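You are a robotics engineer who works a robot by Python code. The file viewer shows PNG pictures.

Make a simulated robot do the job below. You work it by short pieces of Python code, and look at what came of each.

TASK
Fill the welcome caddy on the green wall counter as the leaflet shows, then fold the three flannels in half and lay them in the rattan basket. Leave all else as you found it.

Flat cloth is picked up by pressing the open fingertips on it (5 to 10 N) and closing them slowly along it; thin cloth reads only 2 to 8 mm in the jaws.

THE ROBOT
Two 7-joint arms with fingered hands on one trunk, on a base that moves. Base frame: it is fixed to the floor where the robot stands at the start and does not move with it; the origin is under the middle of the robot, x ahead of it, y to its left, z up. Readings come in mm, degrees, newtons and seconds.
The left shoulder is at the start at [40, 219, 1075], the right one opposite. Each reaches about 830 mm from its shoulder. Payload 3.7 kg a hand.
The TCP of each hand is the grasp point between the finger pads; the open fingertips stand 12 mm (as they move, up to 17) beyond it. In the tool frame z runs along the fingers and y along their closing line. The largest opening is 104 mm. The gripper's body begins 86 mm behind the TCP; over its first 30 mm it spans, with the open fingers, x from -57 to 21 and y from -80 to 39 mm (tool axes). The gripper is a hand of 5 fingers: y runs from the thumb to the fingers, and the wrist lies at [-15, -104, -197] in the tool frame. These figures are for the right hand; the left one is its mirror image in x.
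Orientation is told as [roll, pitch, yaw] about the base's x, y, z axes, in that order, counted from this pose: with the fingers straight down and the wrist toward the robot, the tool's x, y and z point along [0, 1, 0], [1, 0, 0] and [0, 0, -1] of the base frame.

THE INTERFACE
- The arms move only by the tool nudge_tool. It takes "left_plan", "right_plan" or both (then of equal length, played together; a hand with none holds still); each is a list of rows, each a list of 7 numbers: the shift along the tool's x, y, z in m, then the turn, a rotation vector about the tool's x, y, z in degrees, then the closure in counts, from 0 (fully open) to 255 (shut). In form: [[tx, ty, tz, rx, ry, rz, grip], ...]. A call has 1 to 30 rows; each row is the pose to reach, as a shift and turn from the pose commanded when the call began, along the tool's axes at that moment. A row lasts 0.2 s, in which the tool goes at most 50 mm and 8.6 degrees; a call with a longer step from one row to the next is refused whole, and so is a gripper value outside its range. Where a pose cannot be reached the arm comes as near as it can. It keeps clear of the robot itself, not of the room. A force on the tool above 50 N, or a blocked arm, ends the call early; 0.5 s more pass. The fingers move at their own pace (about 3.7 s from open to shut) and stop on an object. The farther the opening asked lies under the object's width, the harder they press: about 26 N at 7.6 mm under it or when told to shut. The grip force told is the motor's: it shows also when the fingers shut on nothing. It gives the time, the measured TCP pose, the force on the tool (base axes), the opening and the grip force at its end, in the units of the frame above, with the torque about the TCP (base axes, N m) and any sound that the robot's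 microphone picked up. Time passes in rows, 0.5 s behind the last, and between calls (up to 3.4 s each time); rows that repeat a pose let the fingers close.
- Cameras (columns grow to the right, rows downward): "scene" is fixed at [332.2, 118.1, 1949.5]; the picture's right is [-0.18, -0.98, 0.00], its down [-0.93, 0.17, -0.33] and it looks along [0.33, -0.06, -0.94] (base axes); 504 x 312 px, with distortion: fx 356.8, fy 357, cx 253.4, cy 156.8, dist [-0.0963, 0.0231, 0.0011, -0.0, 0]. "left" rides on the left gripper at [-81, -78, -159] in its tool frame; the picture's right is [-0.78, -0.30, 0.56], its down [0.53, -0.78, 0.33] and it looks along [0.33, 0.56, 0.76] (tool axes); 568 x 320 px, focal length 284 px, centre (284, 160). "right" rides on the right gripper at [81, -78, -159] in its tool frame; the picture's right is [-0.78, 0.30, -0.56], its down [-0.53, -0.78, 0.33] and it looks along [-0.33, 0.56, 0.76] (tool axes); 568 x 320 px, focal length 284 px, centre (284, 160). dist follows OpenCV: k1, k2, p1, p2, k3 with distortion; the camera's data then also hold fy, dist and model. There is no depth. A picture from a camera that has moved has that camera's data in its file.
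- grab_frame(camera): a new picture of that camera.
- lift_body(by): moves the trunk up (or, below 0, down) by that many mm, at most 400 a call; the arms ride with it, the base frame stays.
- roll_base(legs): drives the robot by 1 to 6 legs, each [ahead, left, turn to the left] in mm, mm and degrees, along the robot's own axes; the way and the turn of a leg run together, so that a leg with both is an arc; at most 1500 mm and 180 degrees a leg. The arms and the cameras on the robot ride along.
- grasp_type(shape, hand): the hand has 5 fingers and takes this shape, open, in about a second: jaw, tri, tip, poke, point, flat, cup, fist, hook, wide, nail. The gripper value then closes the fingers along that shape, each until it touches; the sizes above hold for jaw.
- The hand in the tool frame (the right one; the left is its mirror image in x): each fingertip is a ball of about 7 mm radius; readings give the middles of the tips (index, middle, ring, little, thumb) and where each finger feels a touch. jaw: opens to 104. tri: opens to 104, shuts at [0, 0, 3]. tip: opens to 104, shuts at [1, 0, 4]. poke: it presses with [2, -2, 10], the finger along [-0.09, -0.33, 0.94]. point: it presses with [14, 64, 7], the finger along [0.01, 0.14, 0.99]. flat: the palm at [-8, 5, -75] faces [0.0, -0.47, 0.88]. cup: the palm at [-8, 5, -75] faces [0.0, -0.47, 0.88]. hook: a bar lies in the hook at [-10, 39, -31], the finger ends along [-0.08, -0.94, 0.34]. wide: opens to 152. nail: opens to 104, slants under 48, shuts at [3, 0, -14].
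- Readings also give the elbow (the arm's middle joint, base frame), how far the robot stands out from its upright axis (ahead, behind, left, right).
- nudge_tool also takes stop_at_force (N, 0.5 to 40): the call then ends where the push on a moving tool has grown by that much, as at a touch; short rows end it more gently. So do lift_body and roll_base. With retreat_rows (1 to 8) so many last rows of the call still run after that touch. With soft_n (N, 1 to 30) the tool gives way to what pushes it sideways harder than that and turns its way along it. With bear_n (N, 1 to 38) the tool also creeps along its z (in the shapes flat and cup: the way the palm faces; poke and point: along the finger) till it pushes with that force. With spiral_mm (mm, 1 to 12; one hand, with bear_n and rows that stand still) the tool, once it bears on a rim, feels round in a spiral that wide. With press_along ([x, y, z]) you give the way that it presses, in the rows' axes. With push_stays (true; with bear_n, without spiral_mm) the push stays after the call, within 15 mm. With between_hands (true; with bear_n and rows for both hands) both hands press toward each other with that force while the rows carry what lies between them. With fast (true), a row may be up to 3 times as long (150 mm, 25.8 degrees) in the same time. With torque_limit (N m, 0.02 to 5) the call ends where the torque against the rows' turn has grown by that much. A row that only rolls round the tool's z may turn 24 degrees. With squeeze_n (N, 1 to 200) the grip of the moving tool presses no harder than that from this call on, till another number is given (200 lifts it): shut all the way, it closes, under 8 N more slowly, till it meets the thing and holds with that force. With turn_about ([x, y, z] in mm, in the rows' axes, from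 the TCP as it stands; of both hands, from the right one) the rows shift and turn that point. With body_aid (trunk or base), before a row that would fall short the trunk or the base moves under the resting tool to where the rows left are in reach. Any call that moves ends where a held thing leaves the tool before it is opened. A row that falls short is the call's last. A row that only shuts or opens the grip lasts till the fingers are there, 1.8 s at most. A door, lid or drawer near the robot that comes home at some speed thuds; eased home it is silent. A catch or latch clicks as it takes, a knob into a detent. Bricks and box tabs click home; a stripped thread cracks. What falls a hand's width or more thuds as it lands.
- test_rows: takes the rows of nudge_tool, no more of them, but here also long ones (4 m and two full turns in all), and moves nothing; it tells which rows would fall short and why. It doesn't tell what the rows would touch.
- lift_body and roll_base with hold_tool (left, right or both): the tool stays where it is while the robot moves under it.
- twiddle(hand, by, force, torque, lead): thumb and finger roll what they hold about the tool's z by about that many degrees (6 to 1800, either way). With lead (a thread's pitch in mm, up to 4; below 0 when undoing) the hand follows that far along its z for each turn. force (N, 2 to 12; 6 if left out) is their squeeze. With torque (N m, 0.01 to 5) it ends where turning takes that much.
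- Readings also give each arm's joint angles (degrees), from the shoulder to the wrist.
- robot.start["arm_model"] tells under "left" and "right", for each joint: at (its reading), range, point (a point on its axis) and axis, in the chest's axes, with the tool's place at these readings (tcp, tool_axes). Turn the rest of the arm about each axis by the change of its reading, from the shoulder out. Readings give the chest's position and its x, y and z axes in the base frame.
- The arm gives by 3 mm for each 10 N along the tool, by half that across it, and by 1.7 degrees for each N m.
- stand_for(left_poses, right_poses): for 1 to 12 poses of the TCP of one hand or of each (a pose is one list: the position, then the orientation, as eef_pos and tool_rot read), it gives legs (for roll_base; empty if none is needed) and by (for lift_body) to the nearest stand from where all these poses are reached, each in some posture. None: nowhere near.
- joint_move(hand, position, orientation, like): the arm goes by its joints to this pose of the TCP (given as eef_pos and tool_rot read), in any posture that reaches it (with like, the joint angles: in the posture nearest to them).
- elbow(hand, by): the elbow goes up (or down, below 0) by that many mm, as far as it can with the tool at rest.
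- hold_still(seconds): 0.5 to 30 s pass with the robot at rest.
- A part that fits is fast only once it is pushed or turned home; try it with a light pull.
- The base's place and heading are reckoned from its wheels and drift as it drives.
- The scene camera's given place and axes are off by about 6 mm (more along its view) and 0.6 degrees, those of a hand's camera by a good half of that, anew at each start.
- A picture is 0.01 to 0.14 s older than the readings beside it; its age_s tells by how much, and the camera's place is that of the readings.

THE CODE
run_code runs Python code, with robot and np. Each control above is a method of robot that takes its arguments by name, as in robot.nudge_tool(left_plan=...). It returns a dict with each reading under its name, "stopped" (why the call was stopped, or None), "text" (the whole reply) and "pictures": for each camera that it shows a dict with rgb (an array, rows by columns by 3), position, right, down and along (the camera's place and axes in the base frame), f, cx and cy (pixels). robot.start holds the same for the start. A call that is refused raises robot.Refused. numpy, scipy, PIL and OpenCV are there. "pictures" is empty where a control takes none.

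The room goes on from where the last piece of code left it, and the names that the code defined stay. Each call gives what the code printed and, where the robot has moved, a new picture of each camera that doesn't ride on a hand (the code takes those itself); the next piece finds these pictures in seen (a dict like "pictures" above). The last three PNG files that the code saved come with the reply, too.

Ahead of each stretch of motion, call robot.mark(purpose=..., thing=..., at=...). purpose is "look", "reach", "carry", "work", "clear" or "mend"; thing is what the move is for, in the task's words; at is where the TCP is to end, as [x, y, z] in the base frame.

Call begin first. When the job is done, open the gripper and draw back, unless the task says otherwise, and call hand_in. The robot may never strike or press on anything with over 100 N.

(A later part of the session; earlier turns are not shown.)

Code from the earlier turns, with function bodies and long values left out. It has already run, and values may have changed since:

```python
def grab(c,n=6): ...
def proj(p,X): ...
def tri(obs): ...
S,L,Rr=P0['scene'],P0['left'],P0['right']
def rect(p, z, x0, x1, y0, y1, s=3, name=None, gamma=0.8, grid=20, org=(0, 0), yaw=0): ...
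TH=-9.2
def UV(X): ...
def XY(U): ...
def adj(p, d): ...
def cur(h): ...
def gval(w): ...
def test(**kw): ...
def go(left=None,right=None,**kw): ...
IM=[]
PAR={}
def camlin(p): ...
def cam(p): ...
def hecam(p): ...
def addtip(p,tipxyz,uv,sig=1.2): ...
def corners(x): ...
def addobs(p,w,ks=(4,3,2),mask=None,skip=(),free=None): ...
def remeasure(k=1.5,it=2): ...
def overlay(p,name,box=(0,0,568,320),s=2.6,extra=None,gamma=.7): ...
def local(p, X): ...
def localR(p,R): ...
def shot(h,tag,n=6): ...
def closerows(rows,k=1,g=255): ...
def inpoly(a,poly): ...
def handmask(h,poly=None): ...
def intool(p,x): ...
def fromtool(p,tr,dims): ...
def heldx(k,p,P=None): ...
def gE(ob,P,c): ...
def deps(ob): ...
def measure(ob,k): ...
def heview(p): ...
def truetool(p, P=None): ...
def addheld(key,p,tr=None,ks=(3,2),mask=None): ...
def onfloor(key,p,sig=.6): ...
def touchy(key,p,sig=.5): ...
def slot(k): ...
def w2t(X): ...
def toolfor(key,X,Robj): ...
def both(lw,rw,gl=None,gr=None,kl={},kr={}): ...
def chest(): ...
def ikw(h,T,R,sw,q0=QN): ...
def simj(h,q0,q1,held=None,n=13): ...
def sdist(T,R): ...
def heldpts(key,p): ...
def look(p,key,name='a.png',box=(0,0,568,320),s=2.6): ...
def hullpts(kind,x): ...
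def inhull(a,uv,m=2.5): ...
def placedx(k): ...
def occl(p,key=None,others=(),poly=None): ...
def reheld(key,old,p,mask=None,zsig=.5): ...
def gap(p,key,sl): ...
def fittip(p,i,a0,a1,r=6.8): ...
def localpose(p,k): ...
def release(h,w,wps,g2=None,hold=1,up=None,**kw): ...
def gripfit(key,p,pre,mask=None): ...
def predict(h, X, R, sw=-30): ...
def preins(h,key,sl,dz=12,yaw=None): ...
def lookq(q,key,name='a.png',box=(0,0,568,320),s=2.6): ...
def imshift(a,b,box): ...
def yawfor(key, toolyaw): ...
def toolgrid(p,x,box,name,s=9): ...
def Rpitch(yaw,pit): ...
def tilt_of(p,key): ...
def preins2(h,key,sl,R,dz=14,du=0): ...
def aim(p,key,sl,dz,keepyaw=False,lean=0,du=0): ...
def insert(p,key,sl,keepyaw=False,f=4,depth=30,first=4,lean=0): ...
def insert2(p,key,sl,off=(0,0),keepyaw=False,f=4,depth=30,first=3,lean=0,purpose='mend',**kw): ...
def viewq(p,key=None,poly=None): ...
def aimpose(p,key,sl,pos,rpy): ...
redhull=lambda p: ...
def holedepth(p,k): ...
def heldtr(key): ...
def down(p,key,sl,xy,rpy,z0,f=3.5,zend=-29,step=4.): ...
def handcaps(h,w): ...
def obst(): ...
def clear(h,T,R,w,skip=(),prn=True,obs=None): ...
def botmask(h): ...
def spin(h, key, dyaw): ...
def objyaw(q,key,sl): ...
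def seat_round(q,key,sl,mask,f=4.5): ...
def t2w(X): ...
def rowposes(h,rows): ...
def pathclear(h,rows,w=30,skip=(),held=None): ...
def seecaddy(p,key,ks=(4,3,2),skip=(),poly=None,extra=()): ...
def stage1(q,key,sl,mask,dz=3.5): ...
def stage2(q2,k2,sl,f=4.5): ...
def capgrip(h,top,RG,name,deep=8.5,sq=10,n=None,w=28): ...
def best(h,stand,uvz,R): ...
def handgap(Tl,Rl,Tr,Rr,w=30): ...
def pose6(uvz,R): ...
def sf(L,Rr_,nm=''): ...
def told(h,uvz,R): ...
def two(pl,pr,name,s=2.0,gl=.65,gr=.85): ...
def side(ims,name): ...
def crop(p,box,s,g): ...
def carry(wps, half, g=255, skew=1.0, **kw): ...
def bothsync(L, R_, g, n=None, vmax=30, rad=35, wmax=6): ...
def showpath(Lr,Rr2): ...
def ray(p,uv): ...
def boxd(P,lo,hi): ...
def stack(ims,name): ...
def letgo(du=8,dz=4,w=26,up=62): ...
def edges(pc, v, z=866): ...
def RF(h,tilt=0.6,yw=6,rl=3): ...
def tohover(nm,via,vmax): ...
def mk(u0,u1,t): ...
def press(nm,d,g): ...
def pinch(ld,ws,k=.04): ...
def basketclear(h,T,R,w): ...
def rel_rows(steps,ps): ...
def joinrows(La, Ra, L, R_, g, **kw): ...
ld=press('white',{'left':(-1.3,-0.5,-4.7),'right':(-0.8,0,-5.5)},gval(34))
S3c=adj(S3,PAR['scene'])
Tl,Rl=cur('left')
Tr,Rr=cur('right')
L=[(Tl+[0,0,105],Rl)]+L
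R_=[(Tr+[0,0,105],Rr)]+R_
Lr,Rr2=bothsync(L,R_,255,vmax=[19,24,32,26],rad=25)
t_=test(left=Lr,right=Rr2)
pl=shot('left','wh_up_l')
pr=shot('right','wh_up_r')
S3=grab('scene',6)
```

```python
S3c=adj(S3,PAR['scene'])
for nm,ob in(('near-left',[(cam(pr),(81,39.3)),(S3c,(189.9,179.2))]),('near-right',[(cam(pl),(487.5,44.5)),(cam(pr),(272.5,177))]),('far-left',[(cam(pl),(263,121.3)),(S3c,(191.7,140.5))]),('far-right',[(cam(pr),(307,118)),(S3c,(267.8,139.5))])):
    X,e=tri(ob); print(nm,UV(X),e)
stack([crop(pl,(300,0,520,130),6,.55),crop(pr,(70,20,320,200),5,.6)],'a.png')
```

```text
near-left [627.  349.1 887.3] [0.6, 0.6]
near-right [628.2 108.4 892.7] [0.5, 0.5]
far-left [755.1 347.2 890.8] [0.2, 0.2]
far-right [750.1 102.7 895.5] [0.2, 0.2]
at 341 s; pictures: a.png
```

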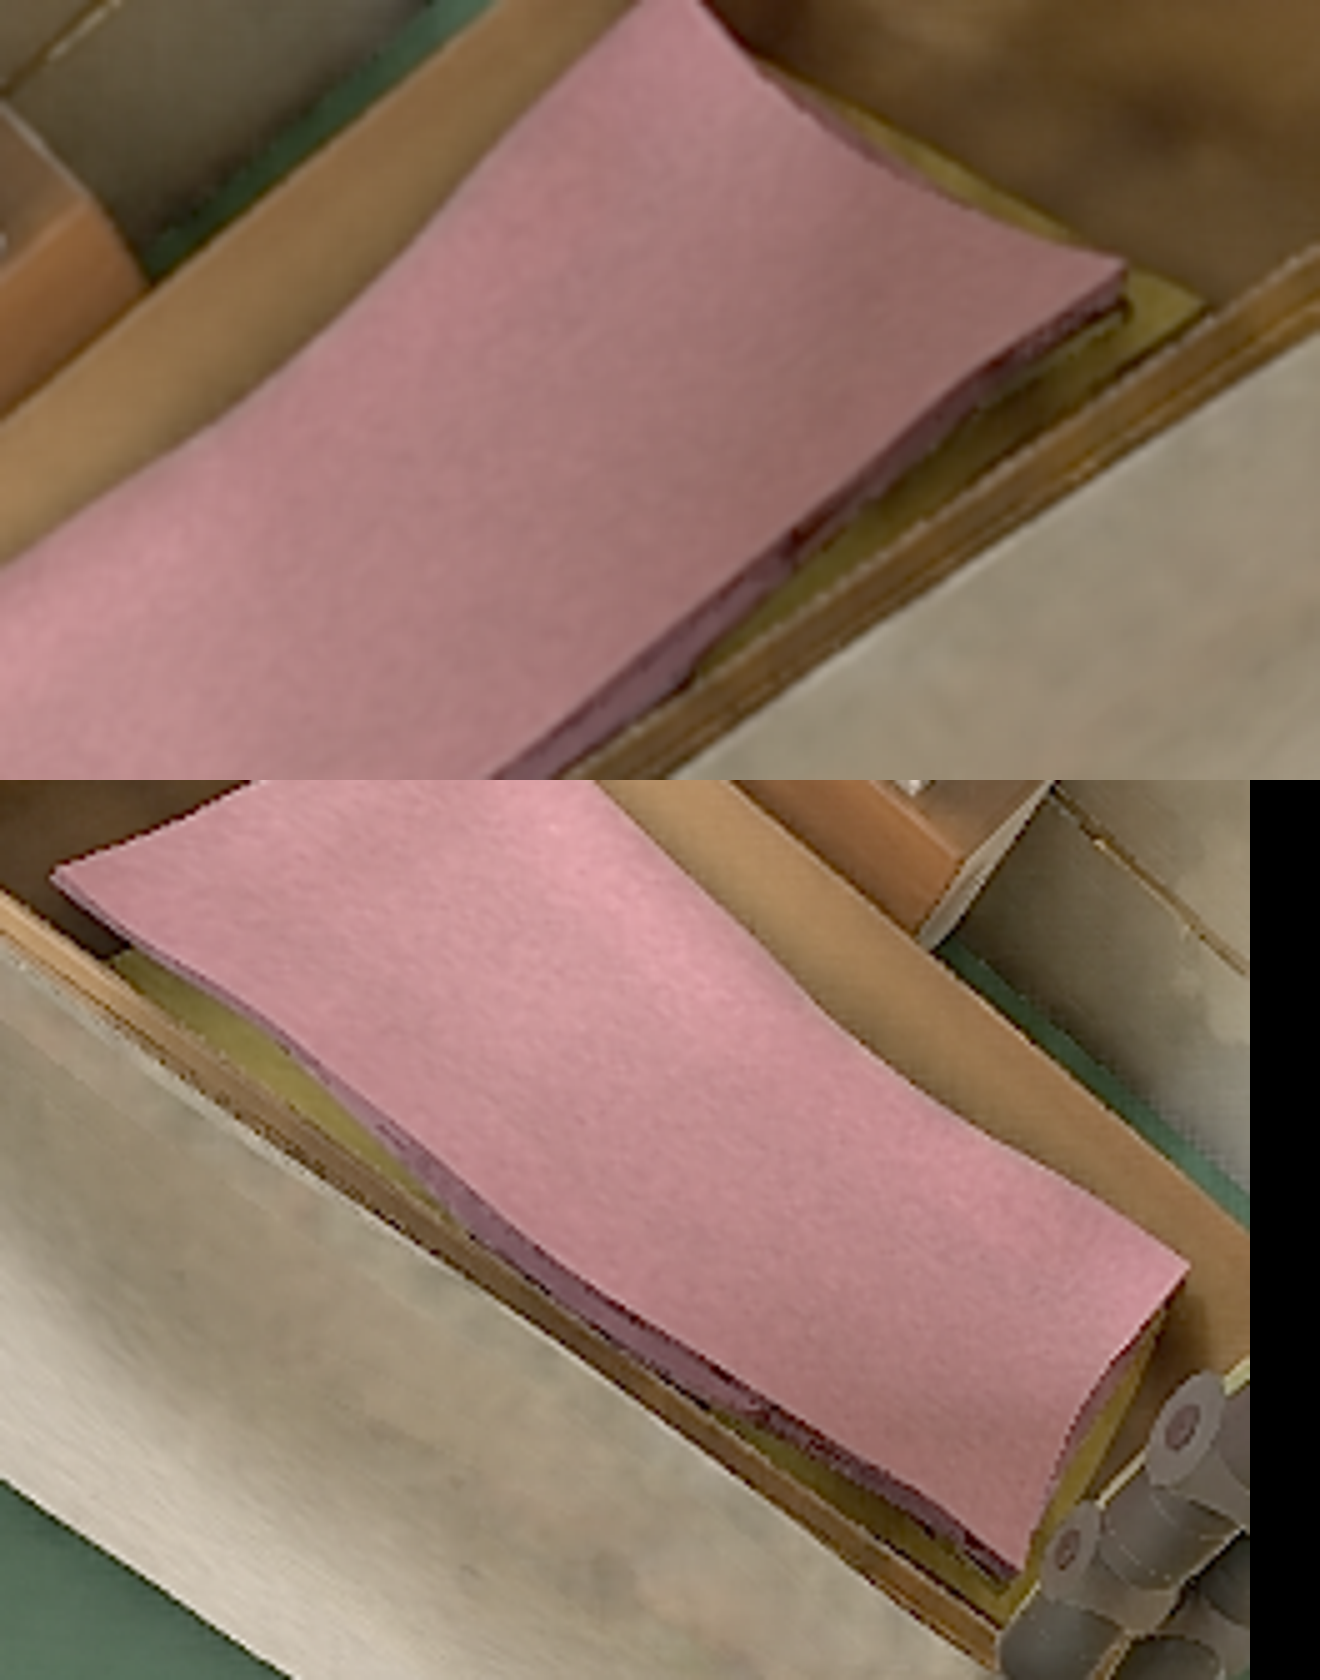

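```python
L,R_=carry([(600,226,996,9),(655,226,978,17),(698,226,945,24),(724,226,915,28)],101.8,skew=1)
Lr,Rr2=bothsync(L,R_,255,vmax=[24,20,17,13],rad=22); print(len(Lr)); showpath(Lr,Rr2); t_=test(left=Lr,right=Rr2)
for w in(7,): print(w,basketclear('left',XY([725,328,915]),RF('left',28),w),basketclear('right',XY([723,124,915]),RF('right',28),w))
assert 'every row is in reach' in t_['text']
robot.mark(purpose='carry',thing='lay the folded white flannel in the rattan basket',at=L[-1][0].tolist())
r=go(left=Lr,right=Rr2)
pl=shot('left','wh_in_l'); pr=shot('right','wh_in_r'); two(pl,pr,'a.png',gl=.8,gr=1); camlin(pl); camlin(pr)
for p in(pl,pr): print(UV(truetool(p)[0]))
S3=grab('scene',6); S3c=adj(S3,PAR['scene']); rect(S3c,892,570,780,50,400,4,'b.png',0.6,20,(0,0),TH)
```

```text
14
[541.0, 219.0, 997.0] 202.1 16 | [559.0, 219.0, 996.0] 201.7 16 | [581.0, 220.0, 996.0] 201.1 16 | [602.0, 220.0, 993.0] 200.7 15 | [621.0, 220.0, 988.0] 200.6 15 | [639.0, 220.0, 982.0] 200.6 15 | [655.0, 220.0, 974.0] 200.5 15 | [669.0, 220.0, 964.0] 200.5 15 | [682.0, 220.0, 954.0] 200.5 15 | [694.0, 220.0, 945.0] 200.4 15 | [703.0, 220.0, 935.0] 200.4 15 | [712.0, 220.0, 925.0] 200.4 15 | [718.0, 220.0, 918.0] 200.3 15 | [721.0, 220.0, 914.0] 200.3 15 | 
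every row is in reach
left fingertips at the last pose, as now bent (base frame): [[771.0, 190.0, 915.0], [775.0, 206.0, 916.0], [736.0, 235.0, 968.0], [736.0, 247.0, 972.0], [758.0, 201.0, 910.0]]
right fingertips at the last pose, as now bent (base frame): [[743.0, 10.0, 917.0], [741.0, -7.0, 918.0], [696.0, -20.0, 972.0], [691.0, -32.0, 976.0], [726.0, 4.0, 912.0]]
7 {'far': 5.6, 'near': 57.0, 'left': 28.7, 'right': 193.3, 'stand': 7.8, 'leaflet': 9.7} {'far': 7.5, 'near': 55.9, 'left': 190.3, 'right': 30.8, 'stand': 81.6, 'leaflet': 951.0}
t 344.2 stopped None base [70.4, 278.4, -9.0] chest [73.8, 278.9, 1203.1]
left [762.1, 200.8, 912.9] UV [720.2 320.1 912.9] [-0.2, -28.0, -16.0] F [-1.0, -0.8, 0.2] M [0.08, -0.02, 0.18] w 7.7 gf 19.8
   q [71.9, 17.3, -91.7, 71.0, 8.3, -47.5, 84.0] elbowUV [ 357.4  582.7 1107.1] tips [[-8.6, 10.0, 4.0], [8.3, 10.4, 3.2], [24.8, -5.3, -65.1], [37.0, -5.7, -70.1], [0.0, -3.7, 0.2]]
right [731.6, 2.4, 915.0] UV [721.8 119.3 915. ] [-0.6, -28.2, -2.5] F [-0.9, 0.9, 0.6] M [-0.05, -0.01, -0.03] w 6.7 gf 19.7
   q [64.4, 34.8, -78.9, 78.2, 10.2, -38.6, 70.2] elbowUV [ 310.4  -96.3 1090. ] tips [[8.0, 10.2, 3.9], [-9.3, 10.3, 4.5], [-24.4, -3.7, -65.7], [-37.4, -6.2, -70.3], [1.3, -6.1, 0.9]]
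  | left joints allow a turn about the tool's z of: [90.0, -80.0] | right joints allow a turn about the tool's z of: [110.0, -90.0]
[724.5 328.1 915.3]
[722.8 123.6 914.2]
at 344 s; pictures: scene, a.png, b.png
```

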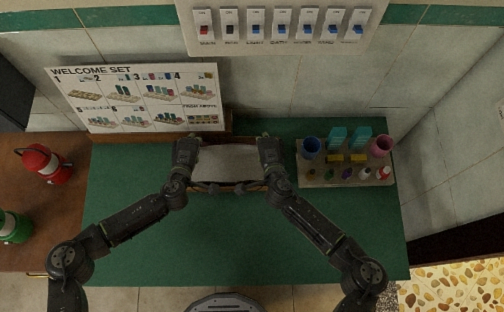

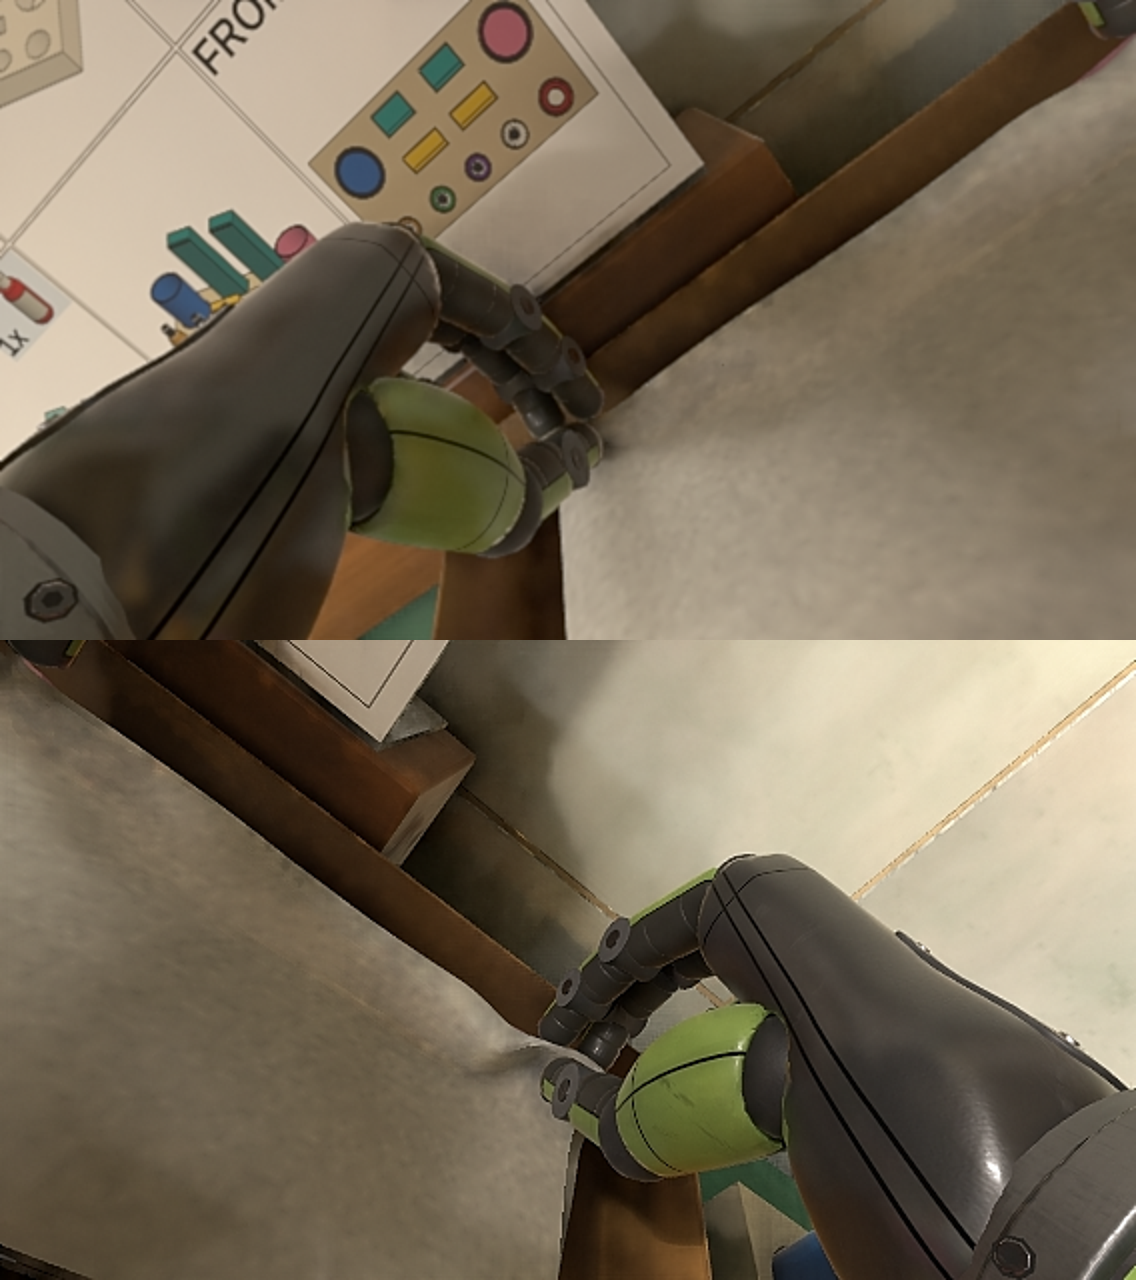

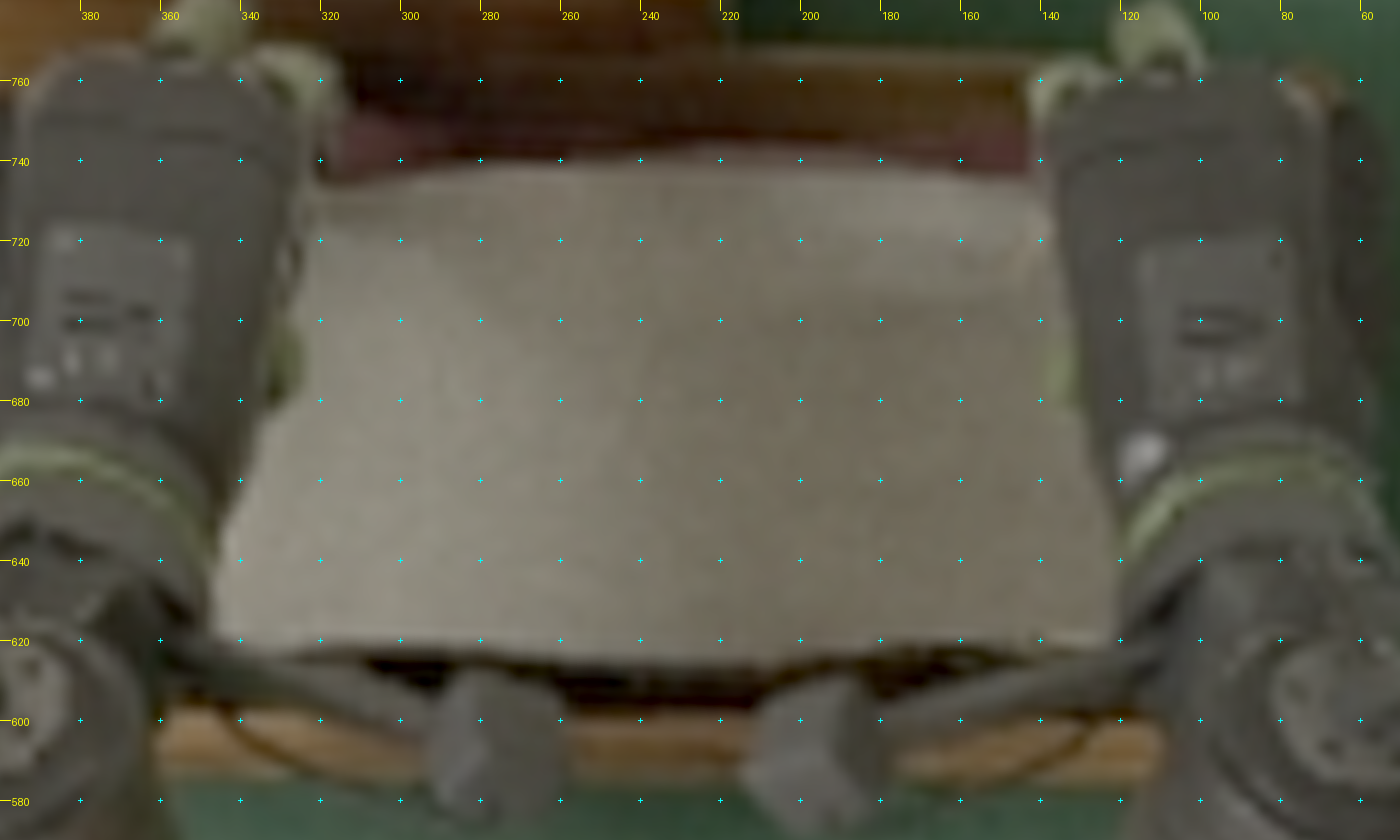

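```python
steps=[(-2,1,0,18),(-3,9,0,18),(-7,24,-1,24)]
La,Ra=rel_rows(steps,(pl,pr))
L=[told('left',[698,330,968],RF('left',24)),told('left',[500,365,1010],RF('left',8,12))]; R_=[told('right',[696,122,968],RF('right',24)),told('right',[500,85,1010],RF('right',8,12))]
Lr,Rr2=joinrows(La,Ra,L,R_,0,vmax=[28,30],rad=30); print(len(Lr)); showpath(Lr,Rr2)
for rw in(Lr,Rr2):
    for i in range(3,len(rw)): rw[i][6]=gval(min(24+8*(i-2),103))
    rw[-1][6]=0
t_=test(left=Lr,right=Rr2); assert 'every row is in reach' in t_['text']
for h,rw in(('left',Lr),('right',Rr2)): print([min(basketclear(h,t2w(T),R,24+8*i).items(),key=lambda a:a[1]) for i,(T,R) in enumerate(rowposes(h,rw)[2:10])])
robot.mark(purpose='clear',thing='white flannel in the rattan basket',at=L[-1][0].tolist())
r=go(left=Lr,right=Rr2)
pl=shot('left','end_l'); pr=shot('right','end_r'); two(pl,pr,'a.png',gl=.7,gr=.9); camlin(pl); camlin(pr)
S3=grab('scene',10); S3c=adj(S3,PAR['scene']); rect(S3c,892,570,800,-320,420,2.1,'b.png',0.6,0,(0,0),TH)
```

```text
left [('far', 4.6), ('far', 9.8), ('leaflet', 16.8)]
right [('far', 5.9), ('far', 10.3), ('far', 23.7)]
13
[719.0, 220.0, 915.0] 200.7 14 | [718.0, 220.0, 923.0] 200.7 14 | [714.0, 220.0, 938.0] 200.7 14 | [708.0, 220.0, 947.0] 202.0 16 | [695.0, 220.0, 962.0] 205.4 20 | [670.0, 220.0, 973.0] 213.7 31 | [642.0, 220.0, 979.0] 224.2 45 | [614.0, 220.0, 985.0] 234.6 59 | [586.0, 220.0, 991.0] 245.0 72 | [558.0, 220.0, 997.0] 255.4 86 | [530.0, 220.0, 1003.0] 265.8 99 | [508.0, 220.0, 1007.0] 273.8 109 | [497.0, 220.0, 1010.0] 277.8 114 | 
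every row is in reach
left fingertips at the last pose, as now bent (base frame): [[553.0, 265.0, 1007.0], [561.0, 280.0, 1008.0], [544.0, 306.0, 1073.0], [547.0, 318.0, 1077.0], [543.0, 276.0, 1008.0]]
right fingertips at the last pose, as now bent (base frame): [[517.0, 9.0, 1009.0], [517.0, -8.0, 1008.0], [493.0, -27.0, 1075.0], [491.0, -39.0, 1079.0], [500.0, 1.0, 1009.0]]
[('leaflet', 17.9), ('leaflet', 22.7), ('leaflet', 35.2), ('left', 50.1), ('near', 41.2), ('near', 46.2), ('near', 65.8), ('near', 79.3)]
[('far', 23.5), ('far', 33.7), ('right', 48.7), ('right', 51.6), ('near', 44.0), ('near', 47.4), ('near', 65.0), ('near', 81.9)]
t 347.2 stopped None base [70.4, 278.4, -9.0] chest [72.3, 279.5, 1203.2]
left [546.5, 276.3, 1009.6] UV [ 495.3  360.1 1009.6] [-1.8, -8.0, -22.0] F [-0.6, -0.5, 0.0] M [0.07, -0.06, 0.09] w 98.2 gf 0.0
   q [85.4, 40.8, -87.5, 124.3, 44.0, -76.2, 76.0] elbowUV [ 316.5  698.6 1184. ] tips [[-9.0, 56.8, 2.3], [9.5, 58.9, 3.7], [24.5, -6.9, -55.6], [35.7, -9.2, -61.3], [0.8, -58.8, 2.0]]
right [505.7, 1.0, 1011.3] UV [ 499.    81.8 1011.3] [1.5, -8.6, 2.4] F [-0.1, 0.3, 0.7] M [-0.07, 0.04, -0.03] w 103.4 gf 0.0
   q [78.8, 65.3, -79.7, 127.1, 49.9, -63.6, 58.0] elbowUV [ 212.3 -210.8 1177.9] tips [[8.7, 57.6, 3.4], [-9.1, 58.9, 4.2], [-25.4, -6.8, -56.5], [-35.6, -8.2, -62.4], [-0.9, -60.4, 2.0]]
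  | left joints allow a turn about the tool's z of: [230.0, -100.0] | right joints allow a turn about the tool's z of: [120.0, -210.0]
at 347 s; pictures: scene, a.png, b.png
```

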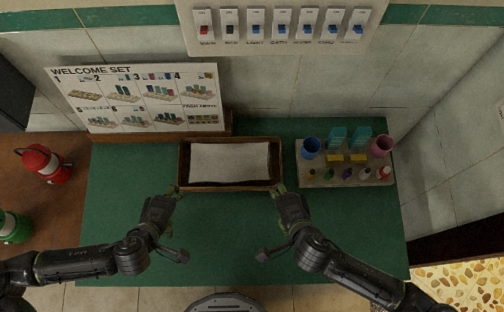

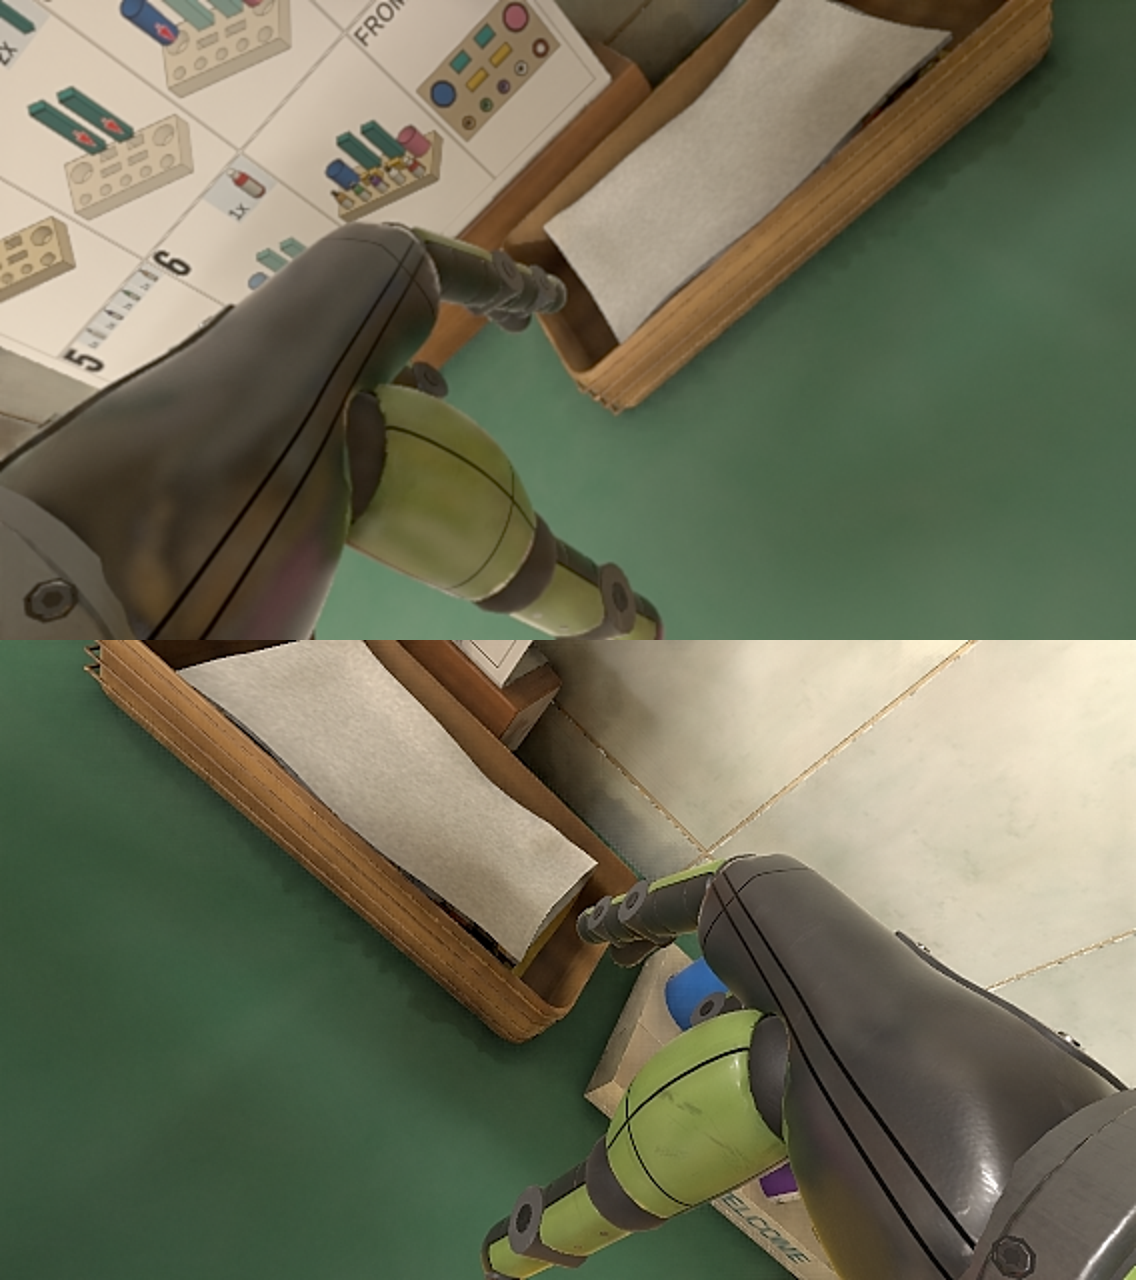

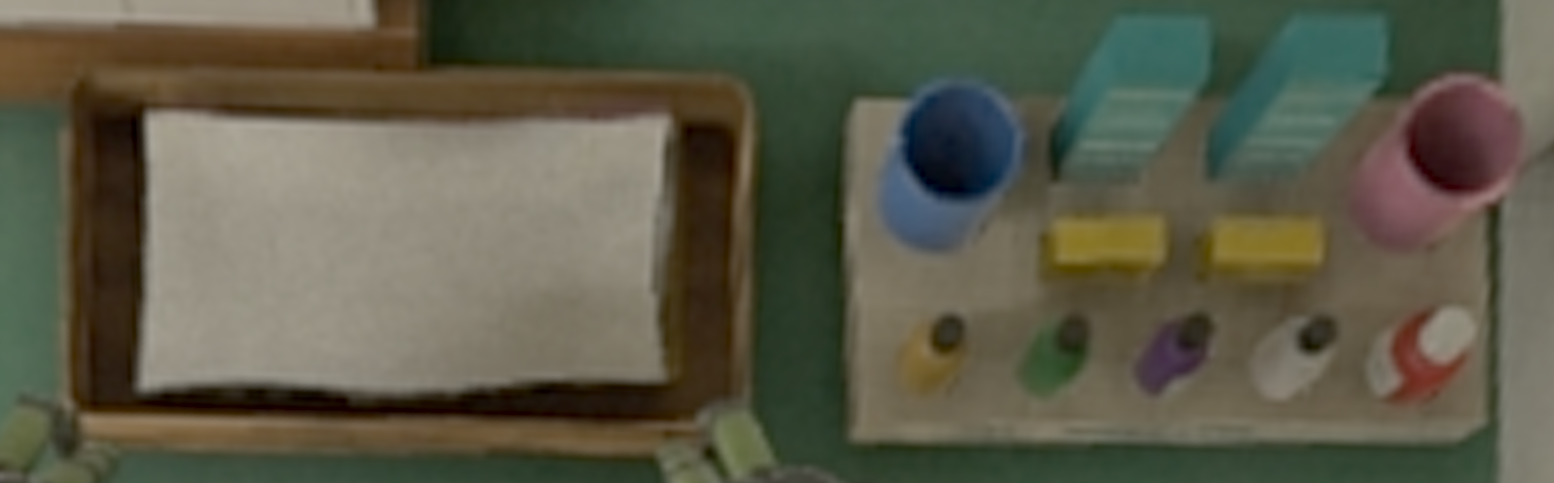

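```python
for nm,ob in(('near-left',[(cam(pl),(311,172)),(cam(pr),(88,15))]),('near-right',[(cam(pl),(475,16)),(cam(pr),(258.5,161))])):
    X,e=tri(ob); print(nm,UV(X),e)
pt=lambda c,r_:proj(S3c,XY([800-r_/2.1,420-c/2.1,892]))[0]
for nm,ob in(('far-left',[(cam(pl),(272,113)),(S3c,pt(147,112))]),('far-right',[(cam(pr),(298.5,111)),(S3c,pt(671,114))])):
    X,e=tri(ob); print(nm,UV(X),e)
stack([crop(S,(0,0,504,312),2.6,.75),crop(S3,(0,0,504,312),2.6,.75)],'a.png')
pk=[im for im in IM if im['tag']=='wh_in_l'][0]; ar=[im for im in IM if im['tag']=='after_red'][0]
side([crop(pk,(140,0,320,125),4.2,.8),crop(ar,(195,0,455,240),2.6,.6)],'b.png')
```

```text
near-left [617.5 353.3 892.5] [1.2, 1.2]
near-right [619.7 105.4 899. ] [0.4, 0.4]
far-left [739.1 346.3 910. ] [0.7, 0.7]
far-right [737.7 102.6 911.6] [0.8, 0.8]
at 347 s; pictures: a.png, b.png
```

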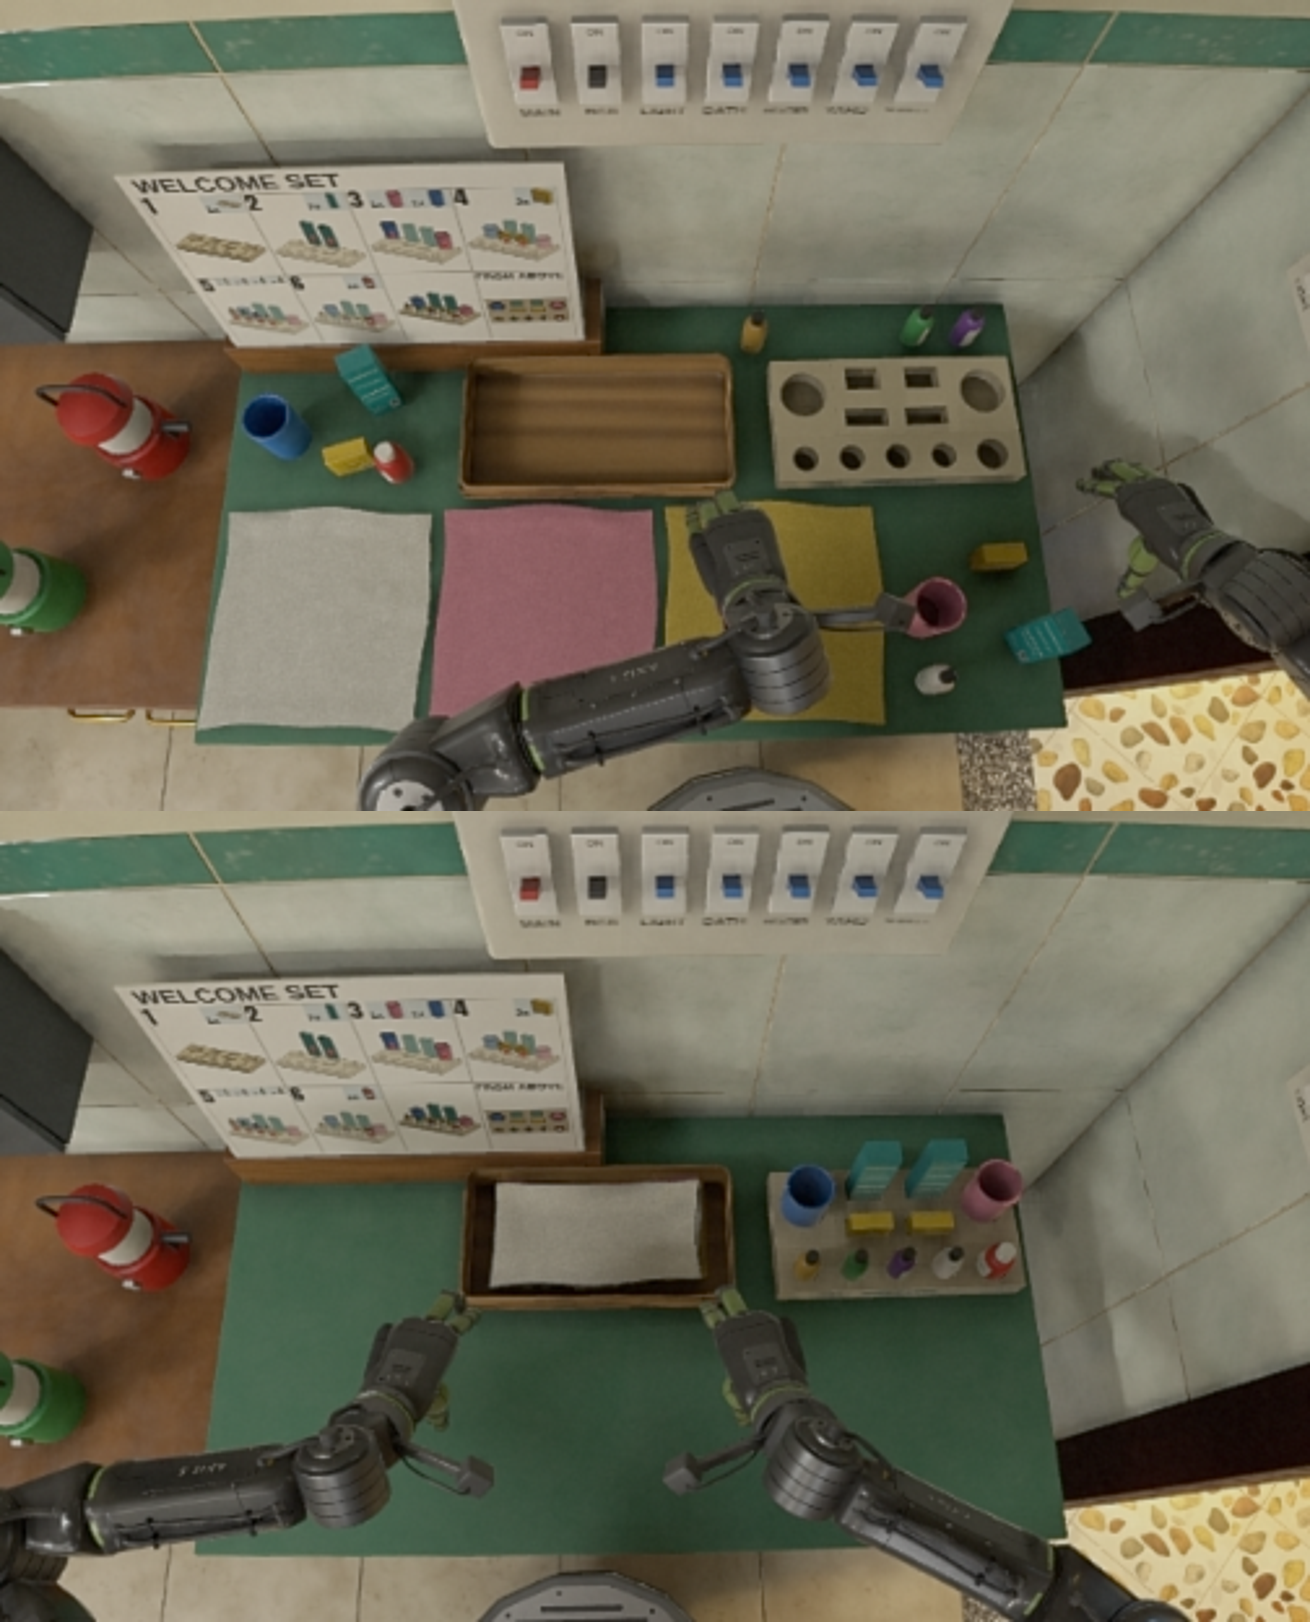

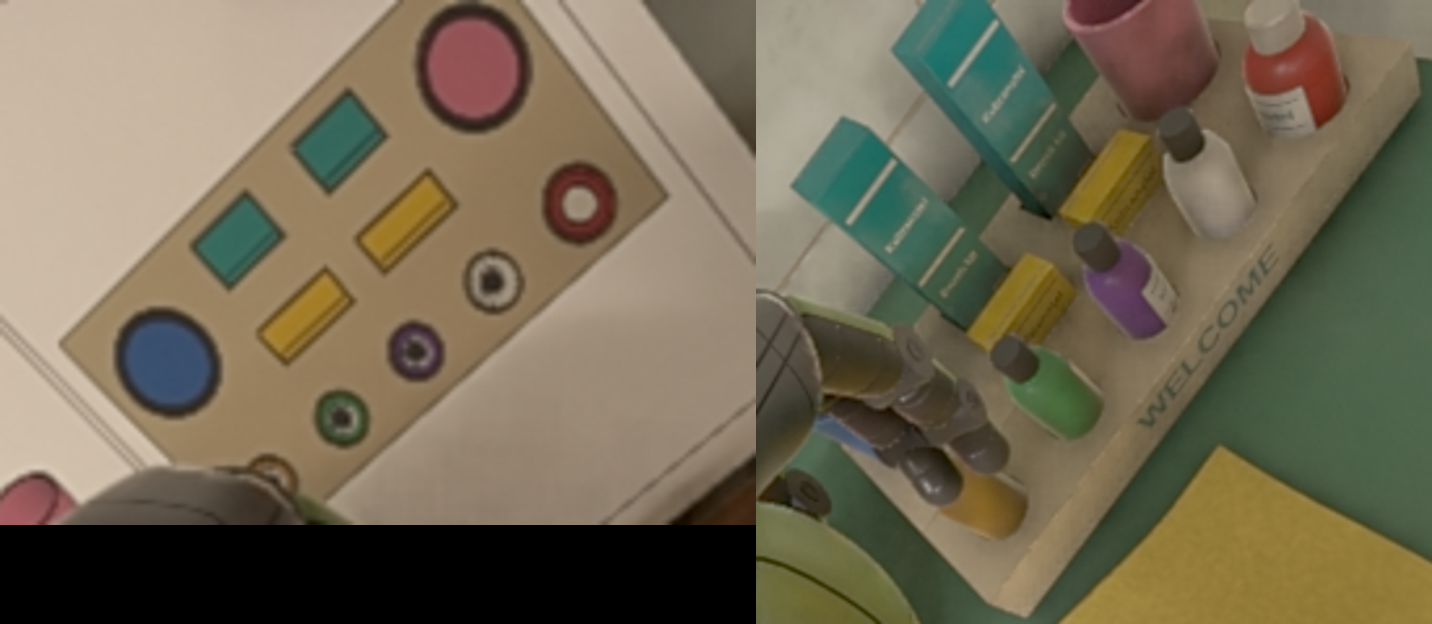

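Request:
hand_in()

```text
Handed in.
```

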